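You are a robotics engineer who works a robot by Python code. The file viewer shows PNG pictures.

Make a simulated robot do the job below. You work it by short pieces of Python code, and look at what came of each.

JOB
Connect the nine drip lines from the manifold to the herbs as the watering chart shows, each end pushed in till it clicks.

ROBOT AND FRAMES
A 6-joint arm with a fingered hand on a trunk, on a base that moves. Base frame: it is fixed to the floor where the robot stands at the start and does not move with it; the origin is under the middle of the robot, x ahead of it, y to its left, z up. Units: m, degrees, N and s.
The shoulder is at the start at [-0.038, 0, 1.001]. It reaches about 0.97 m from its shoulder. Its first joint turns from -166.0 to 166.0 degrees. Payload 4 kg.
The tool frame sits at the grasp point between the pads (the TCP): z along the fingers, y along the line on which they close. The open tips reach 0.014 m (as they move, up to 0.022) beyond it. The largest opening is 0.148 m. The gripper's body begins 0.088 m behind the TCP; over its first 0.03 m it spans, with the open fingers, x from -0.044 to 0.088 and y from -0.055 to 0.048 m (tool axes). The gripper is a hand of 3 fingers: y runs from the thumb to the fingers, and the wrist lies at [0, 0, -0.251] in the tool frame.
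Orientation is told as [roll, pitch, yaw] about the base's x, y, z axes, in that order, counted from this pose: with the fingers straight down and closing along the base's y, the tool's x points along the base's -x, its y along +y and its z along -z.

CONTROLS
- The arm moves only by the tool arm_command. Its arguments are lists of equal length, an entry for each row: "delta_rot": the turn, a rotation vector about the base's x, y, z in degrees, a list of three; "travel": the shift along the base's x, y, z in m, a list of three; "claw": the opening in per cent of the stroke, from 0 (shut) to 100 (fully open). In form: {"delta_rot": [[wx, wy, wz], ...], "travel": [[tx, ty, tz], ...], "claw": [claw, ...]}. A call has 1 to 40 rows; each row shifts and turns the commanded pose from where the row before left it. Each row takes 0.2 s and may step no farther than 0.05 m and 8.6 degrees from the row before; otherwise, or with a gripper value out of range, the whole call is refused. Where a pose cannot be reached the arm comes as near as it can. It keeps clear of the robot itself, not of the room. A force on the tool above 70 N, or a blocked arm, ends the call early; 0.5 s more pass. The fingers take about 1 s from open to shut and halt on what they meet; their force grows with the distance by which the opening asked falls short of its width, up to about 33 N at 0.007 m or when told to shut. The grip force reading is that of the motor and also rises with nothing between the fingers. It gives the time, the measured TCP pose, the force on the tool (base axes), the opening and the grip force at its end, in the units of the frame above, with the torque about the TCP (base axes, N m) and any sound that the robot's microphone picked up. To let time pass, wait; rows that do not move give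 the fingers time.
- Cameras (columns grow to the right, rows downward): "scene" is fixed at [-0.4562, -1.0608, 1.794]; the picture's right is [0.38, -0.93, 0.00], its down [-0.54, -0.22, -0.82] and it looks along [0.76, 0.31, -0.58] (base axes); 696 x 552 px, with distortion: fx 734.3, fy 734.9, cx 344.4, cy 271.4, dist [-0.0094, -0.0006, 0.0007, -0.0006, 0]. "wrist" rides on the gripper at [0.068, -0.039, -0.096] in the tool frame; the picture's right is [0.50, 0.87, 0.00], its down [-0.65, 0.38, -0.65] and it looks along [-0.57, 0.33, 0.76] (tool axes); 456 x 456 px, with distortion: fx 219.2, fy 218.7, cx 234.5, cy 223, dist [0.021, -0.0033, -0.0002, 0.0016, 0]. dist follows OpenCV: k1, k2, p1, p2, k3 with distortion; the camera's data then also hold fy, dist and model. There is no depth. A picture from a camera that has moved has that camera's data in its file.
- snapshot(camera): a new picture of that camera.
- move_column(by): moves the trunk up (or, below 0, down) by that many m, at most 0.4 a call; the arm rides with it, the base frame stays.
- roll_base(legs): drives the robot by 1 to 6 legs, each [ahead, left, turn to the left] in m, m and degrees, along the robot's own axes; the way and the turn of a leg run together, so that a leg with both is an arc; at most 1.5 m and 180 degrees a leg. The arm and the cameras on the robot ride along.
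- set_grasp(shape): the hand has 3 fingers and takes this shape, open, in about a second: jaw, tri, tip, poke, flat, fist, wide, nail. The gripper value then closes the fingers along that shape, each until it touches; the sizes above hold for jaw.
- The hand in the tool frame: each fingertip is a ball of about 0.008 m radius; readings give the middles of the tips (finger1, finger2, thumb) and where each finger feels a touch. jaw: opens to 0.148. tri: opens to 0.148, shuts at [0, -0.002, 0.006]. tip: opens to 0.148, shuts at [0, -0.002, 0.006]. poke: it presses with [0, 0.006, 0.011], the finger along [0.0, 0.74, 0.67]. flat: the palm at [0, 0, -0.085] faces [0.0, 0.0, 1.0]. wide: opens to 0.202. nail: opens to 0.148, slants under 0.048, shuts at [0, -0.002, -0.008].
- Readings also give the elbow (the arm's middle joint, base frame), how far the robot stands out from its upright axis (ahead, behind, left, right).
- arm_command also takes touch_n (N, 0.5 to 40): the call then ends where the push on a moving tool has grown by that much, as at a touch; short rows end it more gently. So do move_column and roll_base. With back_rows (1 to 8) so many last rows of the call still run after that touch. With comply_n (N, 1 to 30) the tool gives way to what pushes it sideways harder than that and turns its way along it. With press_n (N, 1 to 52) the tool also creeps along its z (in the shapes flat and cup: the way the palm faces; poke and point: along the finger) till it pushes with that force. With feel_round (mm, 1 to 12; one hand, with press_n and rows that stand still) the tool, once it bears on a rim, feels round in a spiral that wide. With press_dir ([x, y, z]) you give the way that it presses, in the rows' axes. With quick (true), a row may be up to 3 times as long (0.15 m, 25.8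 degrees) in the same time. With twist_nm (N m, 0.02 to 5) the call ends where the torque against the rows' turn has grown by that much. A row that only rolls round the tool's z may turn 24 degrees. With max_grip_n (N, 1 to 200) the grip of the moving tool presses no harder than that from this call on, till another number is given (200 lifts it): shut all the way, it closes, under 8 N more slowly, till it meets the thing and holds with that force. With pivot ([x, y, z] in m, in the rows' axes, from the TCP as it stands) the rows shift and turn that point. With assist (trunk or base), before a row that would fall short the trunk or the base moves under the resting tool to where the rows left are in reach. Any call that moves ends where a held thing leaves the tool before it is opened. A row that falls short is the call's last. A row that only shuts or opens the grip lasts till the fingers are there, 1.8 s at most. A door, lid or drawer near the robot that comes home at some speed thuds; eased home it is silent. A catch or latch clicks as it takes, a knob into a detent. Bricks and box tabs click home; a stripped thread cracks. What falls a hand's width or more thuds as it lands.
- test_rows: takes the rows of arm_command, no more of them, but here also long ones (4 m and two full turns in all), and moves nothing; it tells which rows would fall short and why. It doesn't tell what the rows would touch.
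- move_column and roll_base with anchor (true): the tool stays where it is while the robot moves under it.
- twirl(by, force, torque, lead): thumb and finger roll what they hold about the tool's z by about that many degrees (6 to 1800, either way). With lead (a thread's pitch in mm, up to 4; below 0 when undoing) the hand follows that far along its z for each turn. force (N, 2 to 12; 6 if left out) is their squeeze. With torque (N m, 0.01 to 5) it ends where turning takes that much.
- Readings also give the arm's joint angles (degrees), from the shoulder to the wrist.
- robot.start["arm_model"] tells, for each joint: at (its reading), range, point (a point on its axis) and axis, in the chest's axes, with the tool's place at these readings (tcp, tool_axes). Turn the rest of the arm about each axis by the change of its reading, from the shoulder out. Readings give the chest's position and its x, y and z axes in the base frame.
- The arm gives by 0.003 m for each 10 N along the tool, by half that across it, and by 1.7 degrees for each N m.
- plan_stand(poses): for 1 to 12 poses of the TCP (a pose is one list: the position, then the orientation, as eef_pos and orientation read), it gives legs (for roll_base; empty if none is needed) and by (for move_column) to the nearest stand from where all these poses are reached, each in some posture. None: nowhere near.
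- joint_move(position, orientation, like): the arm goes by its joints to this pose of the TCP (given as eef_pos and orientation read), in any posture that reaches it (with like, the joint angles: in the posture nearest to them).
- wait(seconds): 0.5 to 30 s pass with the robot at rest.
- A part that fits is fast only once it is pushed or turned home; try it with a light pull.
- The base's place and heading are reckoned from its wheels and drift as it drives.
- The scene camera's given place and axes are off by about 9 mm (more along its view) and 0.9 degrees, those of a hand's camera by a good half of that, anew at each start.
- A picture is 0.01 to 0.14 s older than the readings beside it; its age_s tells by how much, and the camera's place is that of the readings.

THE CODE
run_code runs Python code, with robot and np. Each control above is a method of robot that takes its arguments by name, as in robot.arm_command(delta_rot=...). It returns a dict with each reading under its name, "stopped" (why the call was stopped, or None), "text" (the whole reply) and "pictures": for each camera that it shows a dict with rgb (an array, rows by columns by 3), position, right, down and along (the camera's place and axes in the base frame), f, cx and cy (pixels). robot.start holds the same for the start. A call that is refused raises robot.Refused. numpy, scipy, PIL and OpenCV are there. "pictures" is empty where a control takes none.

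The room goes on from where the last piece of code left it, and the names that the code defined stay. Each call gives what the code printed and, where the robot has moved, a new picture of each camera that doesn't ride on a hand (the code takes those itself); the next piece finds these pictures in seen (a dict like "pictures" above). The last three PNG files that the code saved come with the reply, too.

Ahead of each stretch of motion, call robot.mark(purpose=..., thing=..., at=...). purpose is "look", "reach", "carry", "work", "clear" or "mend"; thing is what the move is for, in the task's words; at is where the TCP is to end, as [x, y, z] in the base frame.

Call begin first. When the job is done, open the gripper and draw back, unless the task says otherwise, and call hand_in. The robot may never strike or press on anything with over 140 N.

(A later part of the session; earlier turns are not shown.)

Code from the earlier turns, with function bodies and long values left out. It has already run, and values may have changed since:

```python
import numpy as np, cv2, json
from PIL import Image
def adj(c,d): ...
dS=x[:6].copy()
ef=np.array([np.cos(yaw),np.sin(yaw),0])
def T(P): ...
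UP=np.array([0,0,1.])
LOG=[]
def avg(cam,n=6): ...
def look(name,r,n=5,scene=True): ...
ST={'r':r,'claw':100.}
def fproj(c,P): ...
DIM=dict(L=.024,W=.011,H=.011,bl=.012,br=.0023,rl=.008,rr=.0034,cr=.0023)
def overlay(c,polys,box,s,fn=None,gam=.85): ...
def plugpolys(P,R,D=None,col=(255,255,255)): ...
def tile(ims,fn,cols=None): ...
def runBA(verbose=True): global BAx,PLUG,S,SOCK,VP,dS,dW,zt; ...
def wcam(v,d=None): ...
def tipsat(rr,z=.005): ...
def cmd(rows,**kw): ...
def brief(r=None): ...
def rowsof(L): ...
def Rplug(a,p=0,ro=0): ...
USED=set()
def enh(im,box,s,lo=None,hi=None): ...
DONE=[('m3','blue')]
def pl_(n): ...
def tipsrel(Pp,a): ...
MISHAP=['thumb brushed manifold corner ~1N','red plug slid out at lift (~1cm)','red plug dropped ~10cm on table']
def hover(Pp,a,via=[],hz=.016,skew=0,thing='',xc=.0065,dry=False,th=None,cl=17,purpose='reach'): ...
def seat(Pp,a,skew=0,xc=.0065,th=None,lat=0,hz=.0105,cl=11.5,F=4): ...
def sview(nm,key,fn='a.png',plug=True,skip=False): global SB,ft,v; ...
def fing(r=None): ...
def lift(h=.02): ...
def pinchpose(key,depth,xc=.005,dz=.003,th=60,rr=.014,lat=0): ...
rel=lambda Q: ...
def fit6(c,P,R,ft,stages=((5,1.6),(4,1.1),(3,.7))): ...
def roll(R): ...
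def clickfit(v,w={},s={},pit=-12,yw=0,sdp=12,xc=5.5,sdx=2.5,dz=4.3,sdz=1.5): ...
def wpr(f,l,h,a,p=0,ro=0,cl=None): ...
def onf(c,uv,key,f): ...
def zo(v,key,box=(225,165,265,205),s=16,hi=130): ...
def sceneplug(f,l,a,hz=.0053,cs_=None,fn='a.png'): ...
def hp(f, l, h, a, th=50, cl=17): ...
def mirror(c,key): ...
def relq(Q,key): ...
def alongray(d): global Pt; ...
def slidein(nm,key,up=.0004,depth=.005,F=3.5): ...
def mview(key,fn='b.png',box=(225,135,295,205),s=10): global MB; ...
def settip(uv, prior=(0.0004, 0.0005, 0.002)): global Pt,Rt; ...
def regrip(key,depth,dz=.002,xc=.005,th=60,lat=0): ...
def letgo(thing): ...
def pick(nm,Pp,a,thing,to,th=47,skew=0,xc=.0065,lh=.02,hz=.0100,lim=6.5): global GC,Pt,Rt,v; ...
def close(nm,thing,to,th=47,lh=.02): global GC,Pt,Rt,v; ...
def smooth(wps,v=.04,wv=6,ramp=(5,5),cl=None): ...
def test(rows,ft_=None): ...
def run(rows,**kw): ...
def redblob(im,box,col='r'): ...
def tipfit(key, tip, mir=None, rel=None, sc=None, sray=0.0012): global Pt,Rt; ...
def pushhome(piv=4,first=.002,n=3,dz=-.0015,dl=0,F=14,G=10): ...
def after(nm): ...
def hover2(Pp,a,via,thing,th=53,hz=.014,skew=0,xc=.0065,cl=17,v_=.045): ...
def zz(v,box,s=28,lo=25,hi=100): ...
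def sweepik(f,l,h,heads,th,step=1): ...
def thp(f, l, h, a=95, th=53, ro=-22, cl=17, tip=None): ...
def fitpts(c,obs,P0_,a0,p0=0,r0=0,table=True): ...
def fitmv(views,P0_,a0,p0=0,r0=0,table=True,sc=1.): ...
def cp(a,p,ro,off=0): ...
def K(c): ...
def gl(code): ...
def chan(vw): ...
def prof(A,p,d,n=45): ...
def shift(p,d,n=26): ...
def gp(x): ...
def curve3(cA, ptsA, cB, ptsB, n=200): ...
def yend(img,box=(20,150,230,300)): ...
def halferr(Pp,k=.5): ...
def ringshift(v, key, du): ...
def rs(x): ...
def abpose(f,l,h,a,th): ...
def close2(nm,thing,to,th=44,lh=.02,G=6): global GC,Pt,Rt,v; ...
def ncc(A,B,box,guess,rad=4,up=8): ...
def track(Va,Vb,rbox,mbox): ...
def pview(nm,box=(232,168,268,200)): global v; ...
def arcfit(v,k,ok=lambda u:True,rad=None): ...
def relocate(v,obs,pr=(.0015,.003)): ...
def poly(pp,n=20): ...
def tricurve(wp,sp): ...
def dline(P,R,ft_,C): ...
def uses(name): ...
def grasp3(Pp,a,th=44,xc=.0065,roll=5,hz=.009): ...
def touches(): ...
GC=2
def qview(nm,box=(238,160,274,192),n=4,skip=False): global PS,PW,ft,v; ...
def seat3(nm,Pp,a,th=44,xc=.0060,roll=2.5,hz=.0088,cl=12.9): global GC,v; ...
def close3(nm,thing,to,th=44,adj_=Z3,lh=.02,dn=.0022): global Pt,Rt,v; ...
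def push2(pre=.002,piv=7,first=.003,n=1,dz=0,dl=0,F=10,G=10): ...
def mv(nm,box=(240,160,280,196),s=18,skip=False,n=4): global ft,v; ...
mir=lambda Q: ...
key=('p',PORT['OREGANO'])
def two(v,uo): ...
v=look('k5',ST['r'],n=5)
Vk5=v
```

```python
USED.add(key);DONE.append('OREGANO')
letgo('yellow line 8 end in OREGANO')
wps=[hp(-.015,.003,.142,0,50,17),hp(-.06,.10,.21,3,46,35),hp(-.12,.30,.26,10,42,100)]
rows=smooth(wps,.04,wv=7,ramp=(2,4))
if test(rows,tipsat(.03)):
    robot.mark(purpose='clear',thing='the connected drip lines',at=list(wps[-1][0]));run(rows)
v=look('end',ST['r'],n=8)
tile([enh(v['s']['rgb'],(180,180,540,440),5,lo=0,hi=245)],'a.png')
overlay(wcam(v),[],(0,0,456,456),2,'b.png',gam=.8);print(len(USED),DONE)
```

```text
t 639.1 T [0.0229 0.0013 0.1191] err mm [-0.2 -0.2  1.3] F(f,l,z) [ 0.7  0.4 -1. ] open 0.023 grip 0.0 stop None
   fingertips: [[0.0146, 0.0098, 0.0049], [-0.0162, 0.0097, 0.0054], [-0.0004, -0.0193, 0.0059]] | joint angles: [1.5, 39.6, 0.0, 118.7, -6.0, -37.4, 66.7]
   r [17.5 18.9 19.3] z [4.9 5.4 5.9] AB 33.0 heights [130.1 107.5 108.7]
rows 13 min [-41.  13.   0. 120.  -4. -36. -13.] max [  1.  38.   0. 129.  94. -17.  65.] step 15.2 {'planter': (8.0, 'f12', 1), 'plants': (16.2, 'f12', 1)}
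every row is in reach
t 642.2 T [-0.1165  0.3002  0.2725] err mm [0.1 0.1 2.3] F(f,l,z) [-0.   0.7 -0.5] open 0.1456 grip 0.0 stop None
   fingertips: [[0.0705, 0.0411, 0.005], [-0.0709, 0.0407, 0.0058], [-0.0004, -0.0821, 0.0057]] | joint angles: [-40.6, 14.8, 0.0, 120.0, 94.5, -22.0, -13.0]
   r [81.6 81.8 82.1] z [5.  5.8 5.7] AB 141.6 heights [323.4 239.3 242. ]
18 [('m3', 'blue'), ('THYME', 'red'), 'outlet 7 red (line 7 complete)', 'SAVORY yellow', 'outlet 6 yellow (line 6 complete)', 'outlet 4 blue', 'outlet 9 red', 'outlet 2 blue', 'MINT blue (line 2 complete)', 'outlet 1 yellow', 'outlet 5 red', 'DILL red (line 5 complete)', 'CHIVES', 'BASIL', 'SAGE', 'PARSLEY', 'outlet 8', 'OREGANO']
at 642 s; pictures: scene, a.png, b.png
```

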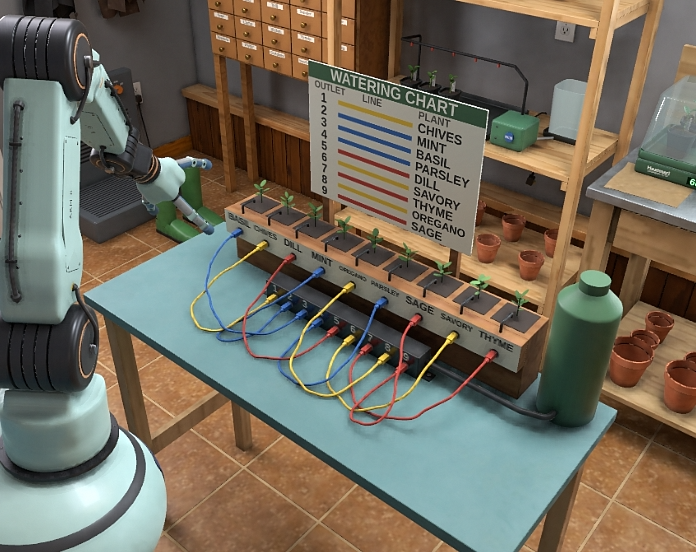

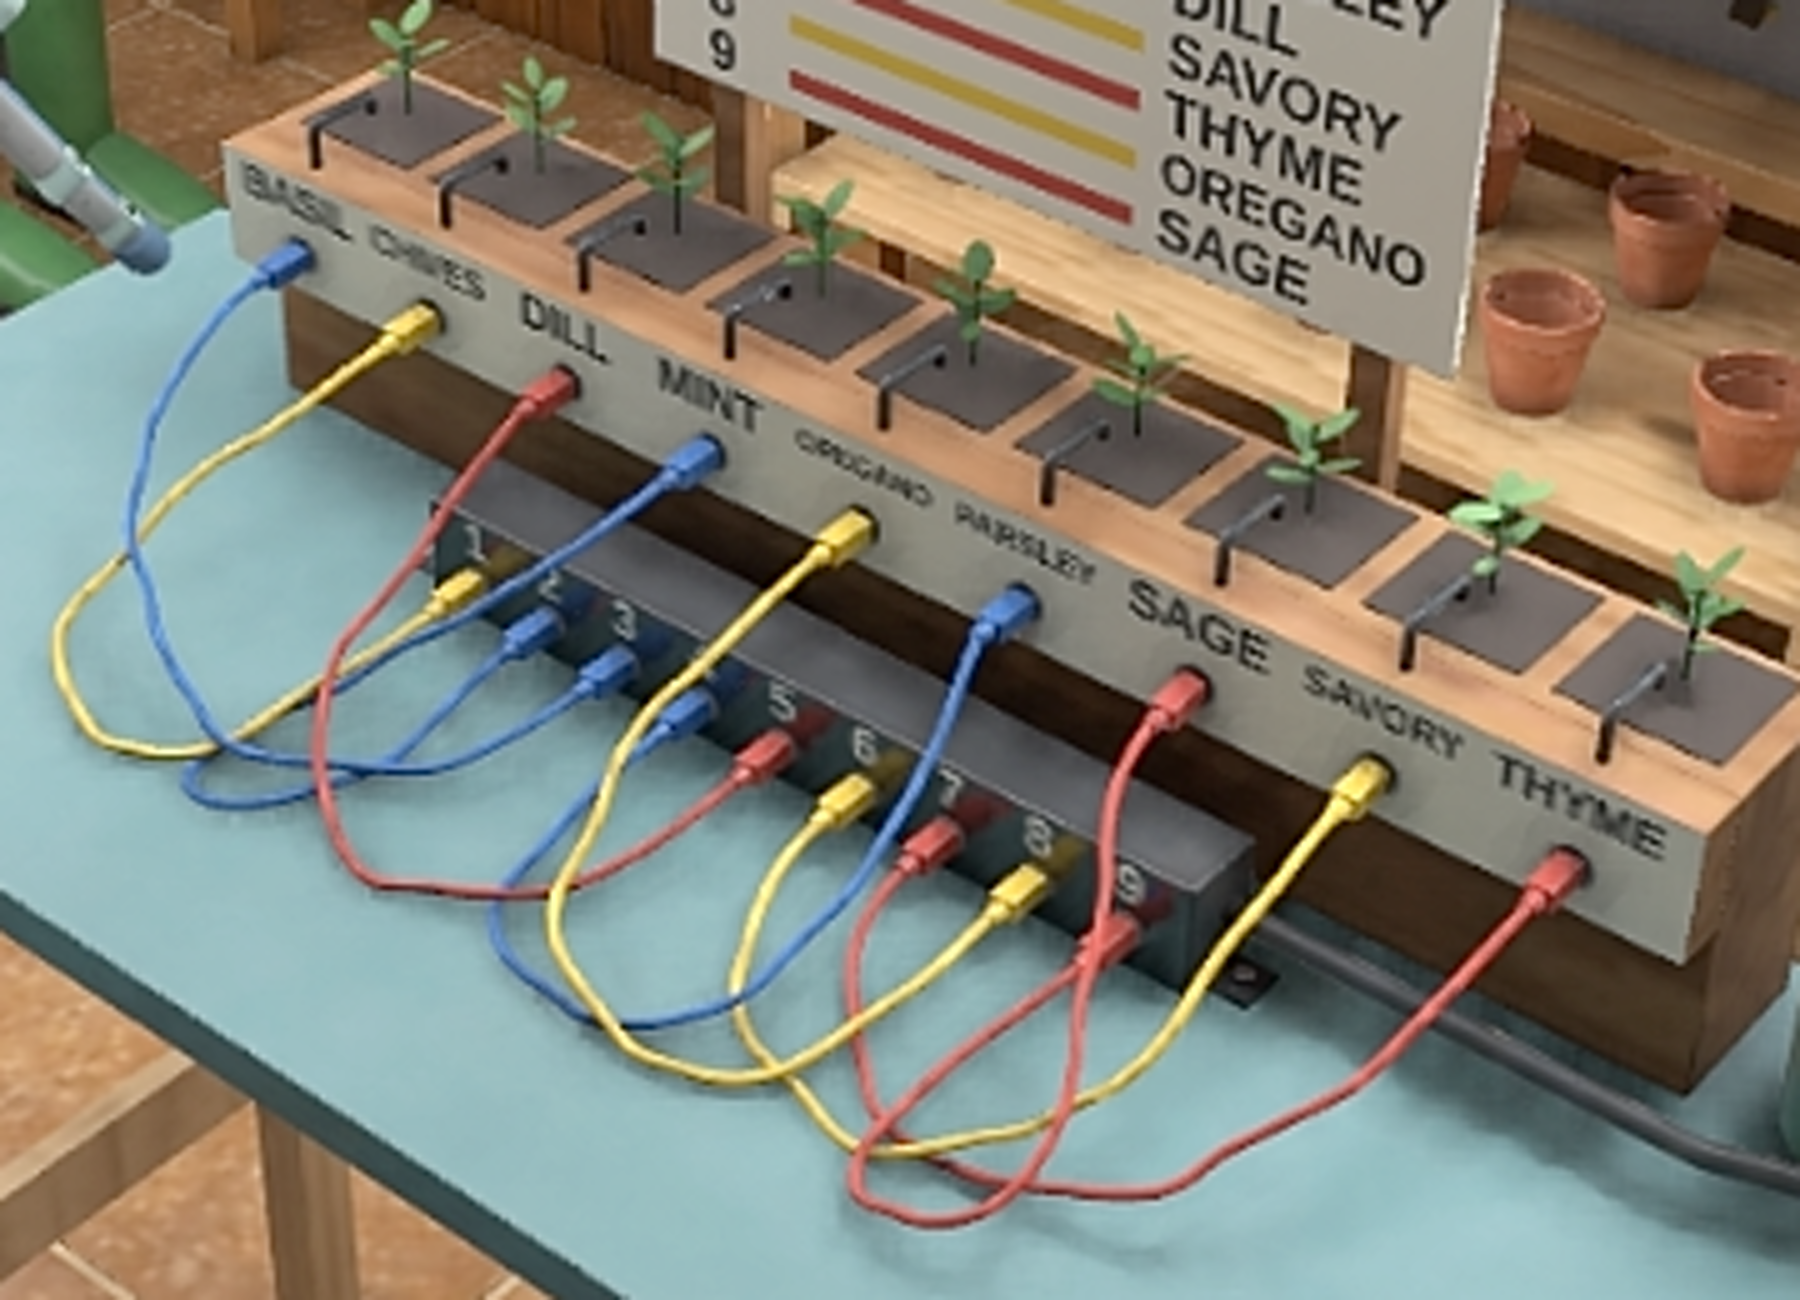

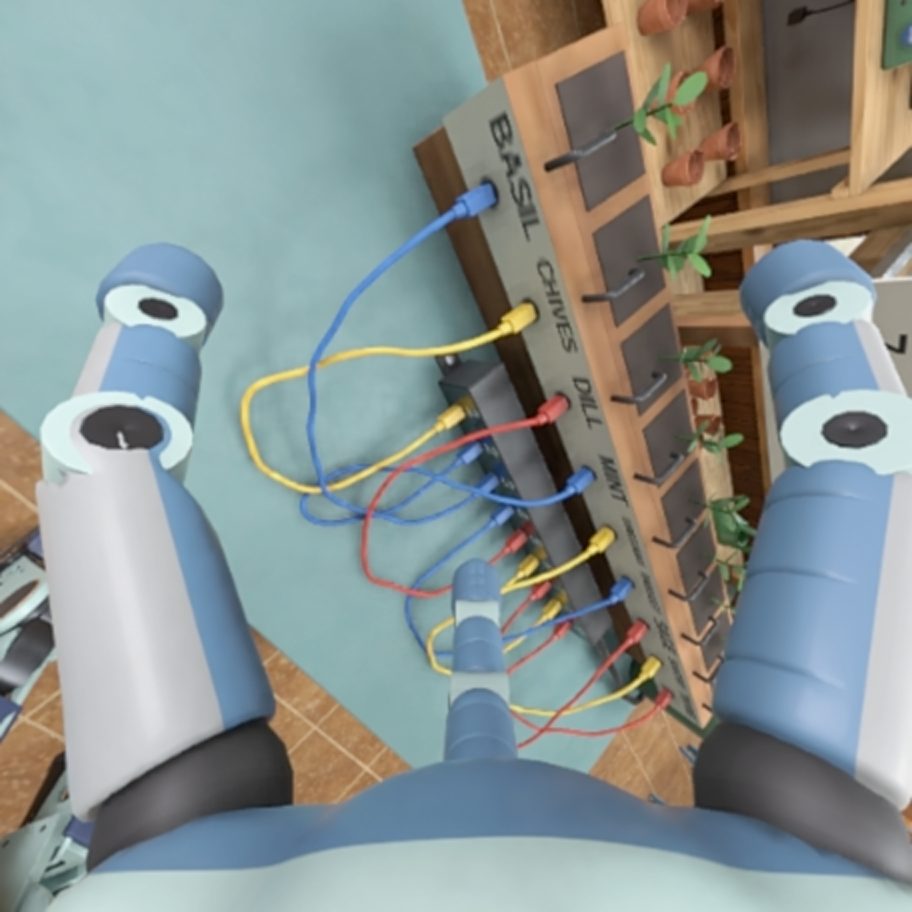

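```python
v['s']=avg('scene',16);cs=adj(v['s'],dS);rowsI=[]
for kind in 'pm':
    ims=[]
    for i in range(9):
        k_=(kind,i);Pc=SOCK[k_]-ef*(DIM['L']/2+.0005);u=fproj(cs,Pc)[0].astype(int)
        ims.append(np.array(overlay(cs,plugpolys(Pc,Rplug(0))[:1],(u[0]-12,u[1]-12,u[0]+12,u[1]+12),8,gam=.8)))
    rowsI.append(np.hstack(ims))
Image.fromarray(np.vstack(rowsI).astype(np.uint8)).save('a.png')
tile([enh(v['s']['rgb'],(300,55,495,260),4,lo=0,hi=240)],'b.png')
s0=robot.start['pictures']['scene']['rgb'];tile([np.array(s0,np.uint8),np.clip(v['s']['rgb'],0,255).astype(np.uint8)],'c.png')
print([(L_['time'],round(float(T(np.array(L_['eef_pos']))[1]),3),round(float(T(np.array(L_['eef_pos']))[2]),3),[l for l in L_['text'].split('\n') if 'heard' in l]) for L_ in LOG if 'heard' in L_['text']])
print(max(np.linalg.norm(L_['ft_force']) for L_ in LOG),MISHAP)
```

```text
[(55.5, 0.091, 0.036, ['heard: snap']), (125.7, -0.339, 0.121, ['heard: snap']), (159.2, -0.091, 0.031, ['heard: snap']), (182.9, -0.253, 0.12, ['heard: snap']), (205.4, -0.042, 0.035, ['heard: snap']), (235.2, 0.046, 0.031, ['heard: snap']), (273.6, -0.177, 0.034, ['heard: snap']), (305.5, 0.138, 0.033, ['heard: snap']), (338.6, 0.088, 0.12, ['heard: snap']), (378.7, 0.185, 0.036, ['heard: snap']), (435.9, 0.001, 0.034, ['heard: snap']), (452.3, 0.173, 0.12, ['heard: snap']), (473.5, 0.257, 0.121, ['heard: snap']), (492.1, 0.341, 0.119, ['heard: snap']), (580.9, -0.169, 0.121, ['heard: snap']), (598.6, -0.082, 0.119, ['heard: snap']), (619.8, -0.133, 0.035, ['heard: snap']), (637.6, 0.004, 0.12, ['heard: snap'])]
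16.402438843050138 ['thumb brushed manifold corner ~1N', 'red plug slid out at lift (~1cm)', 'red plug dropped ~10cm on table', 'red plug slipped out while being lowered', 'a finger stood on a loose blue plug (5 N) while reaching for a red one', 'free plug of line 2 lay kinked; straightened with the thumb (two nudges)', 'red plug missed outlet 5 (tip on rim, slid in the pinch); set down and regripped', 'red plug missed outlet 5 a second time (lower rim); set down and regripped', 'red plug for SAGE held only by its top edges; set down from 2 cm and regripped', 'red plug for SAGE crept out of the pinch at the port and fell ~5 cm onto the manifold top', 'regrip from the manifold top was poor; red plug laid on the table again; knuckle brushed the SAVORY line']
at 642 s; pictures: a.png, b.png, c.png
```

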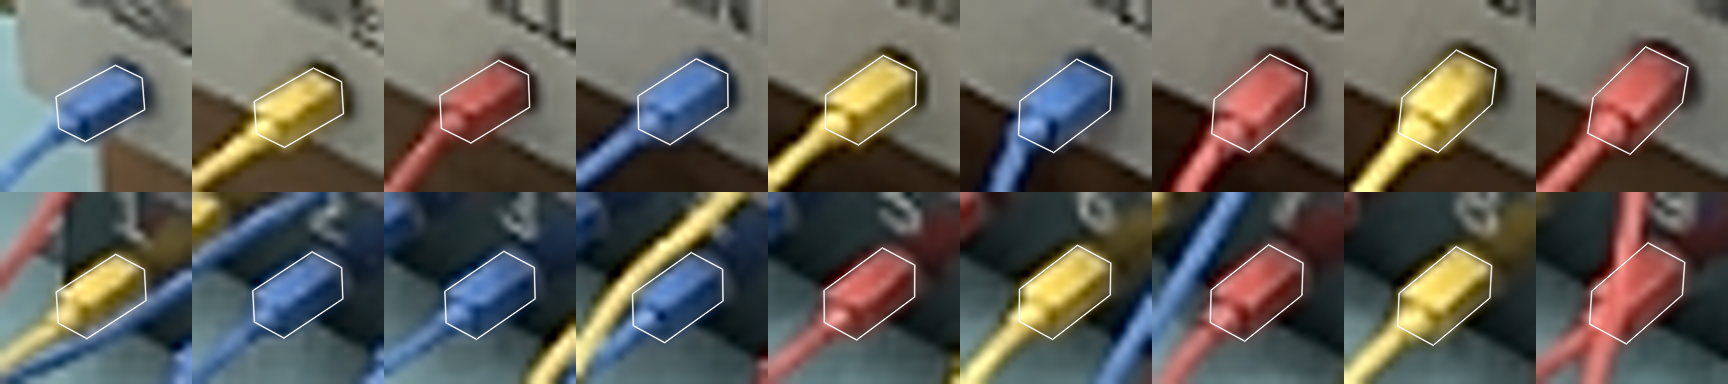

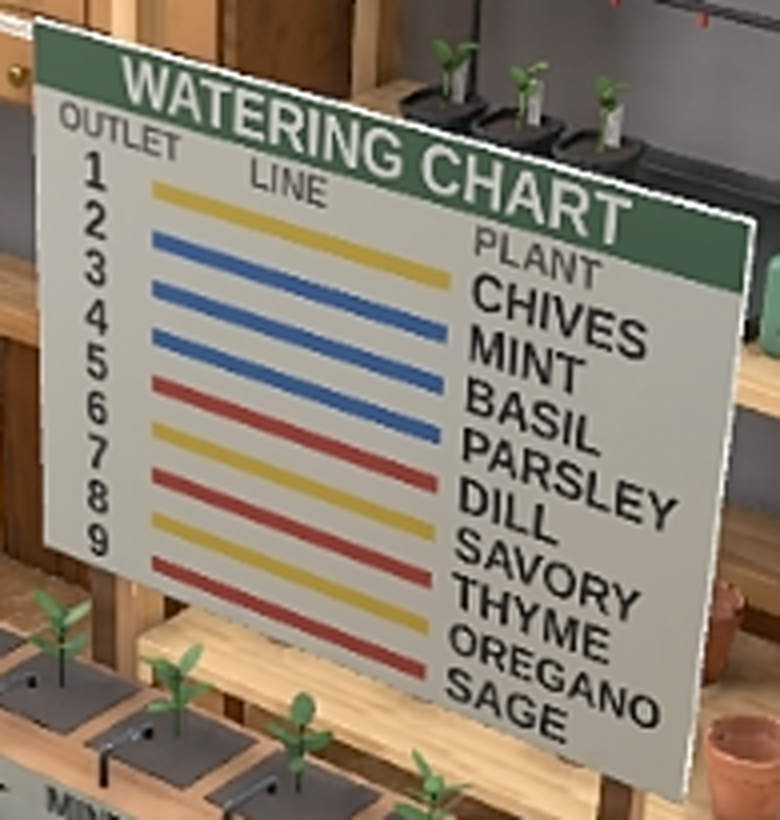

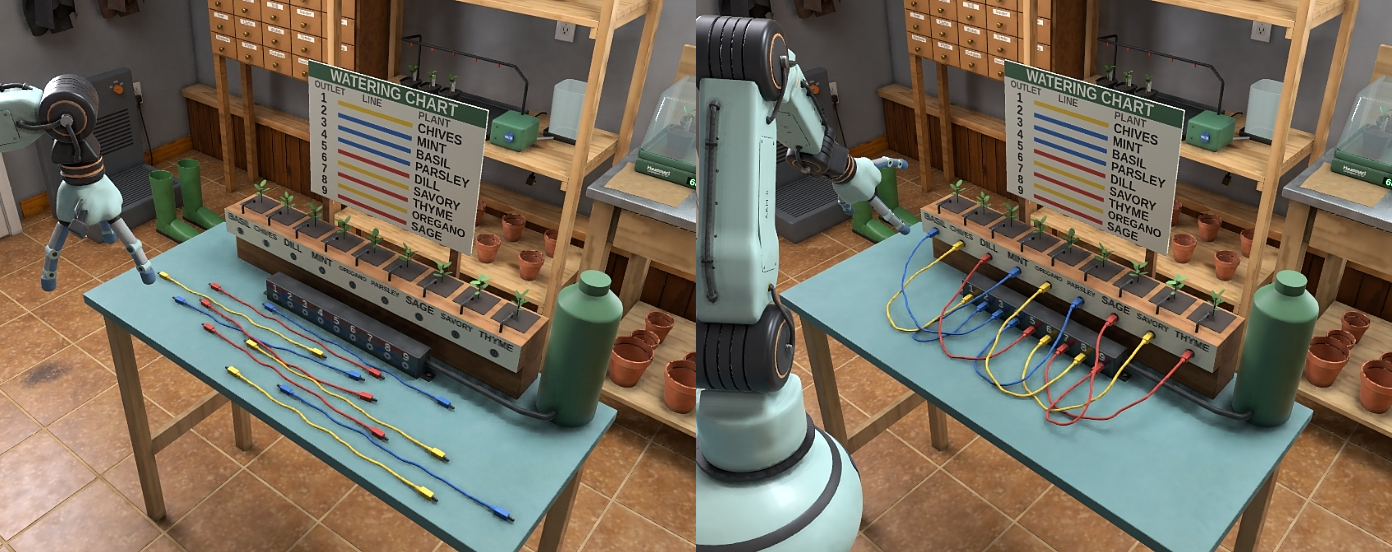

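Request:
hand_in()

```text
Handed in.
```

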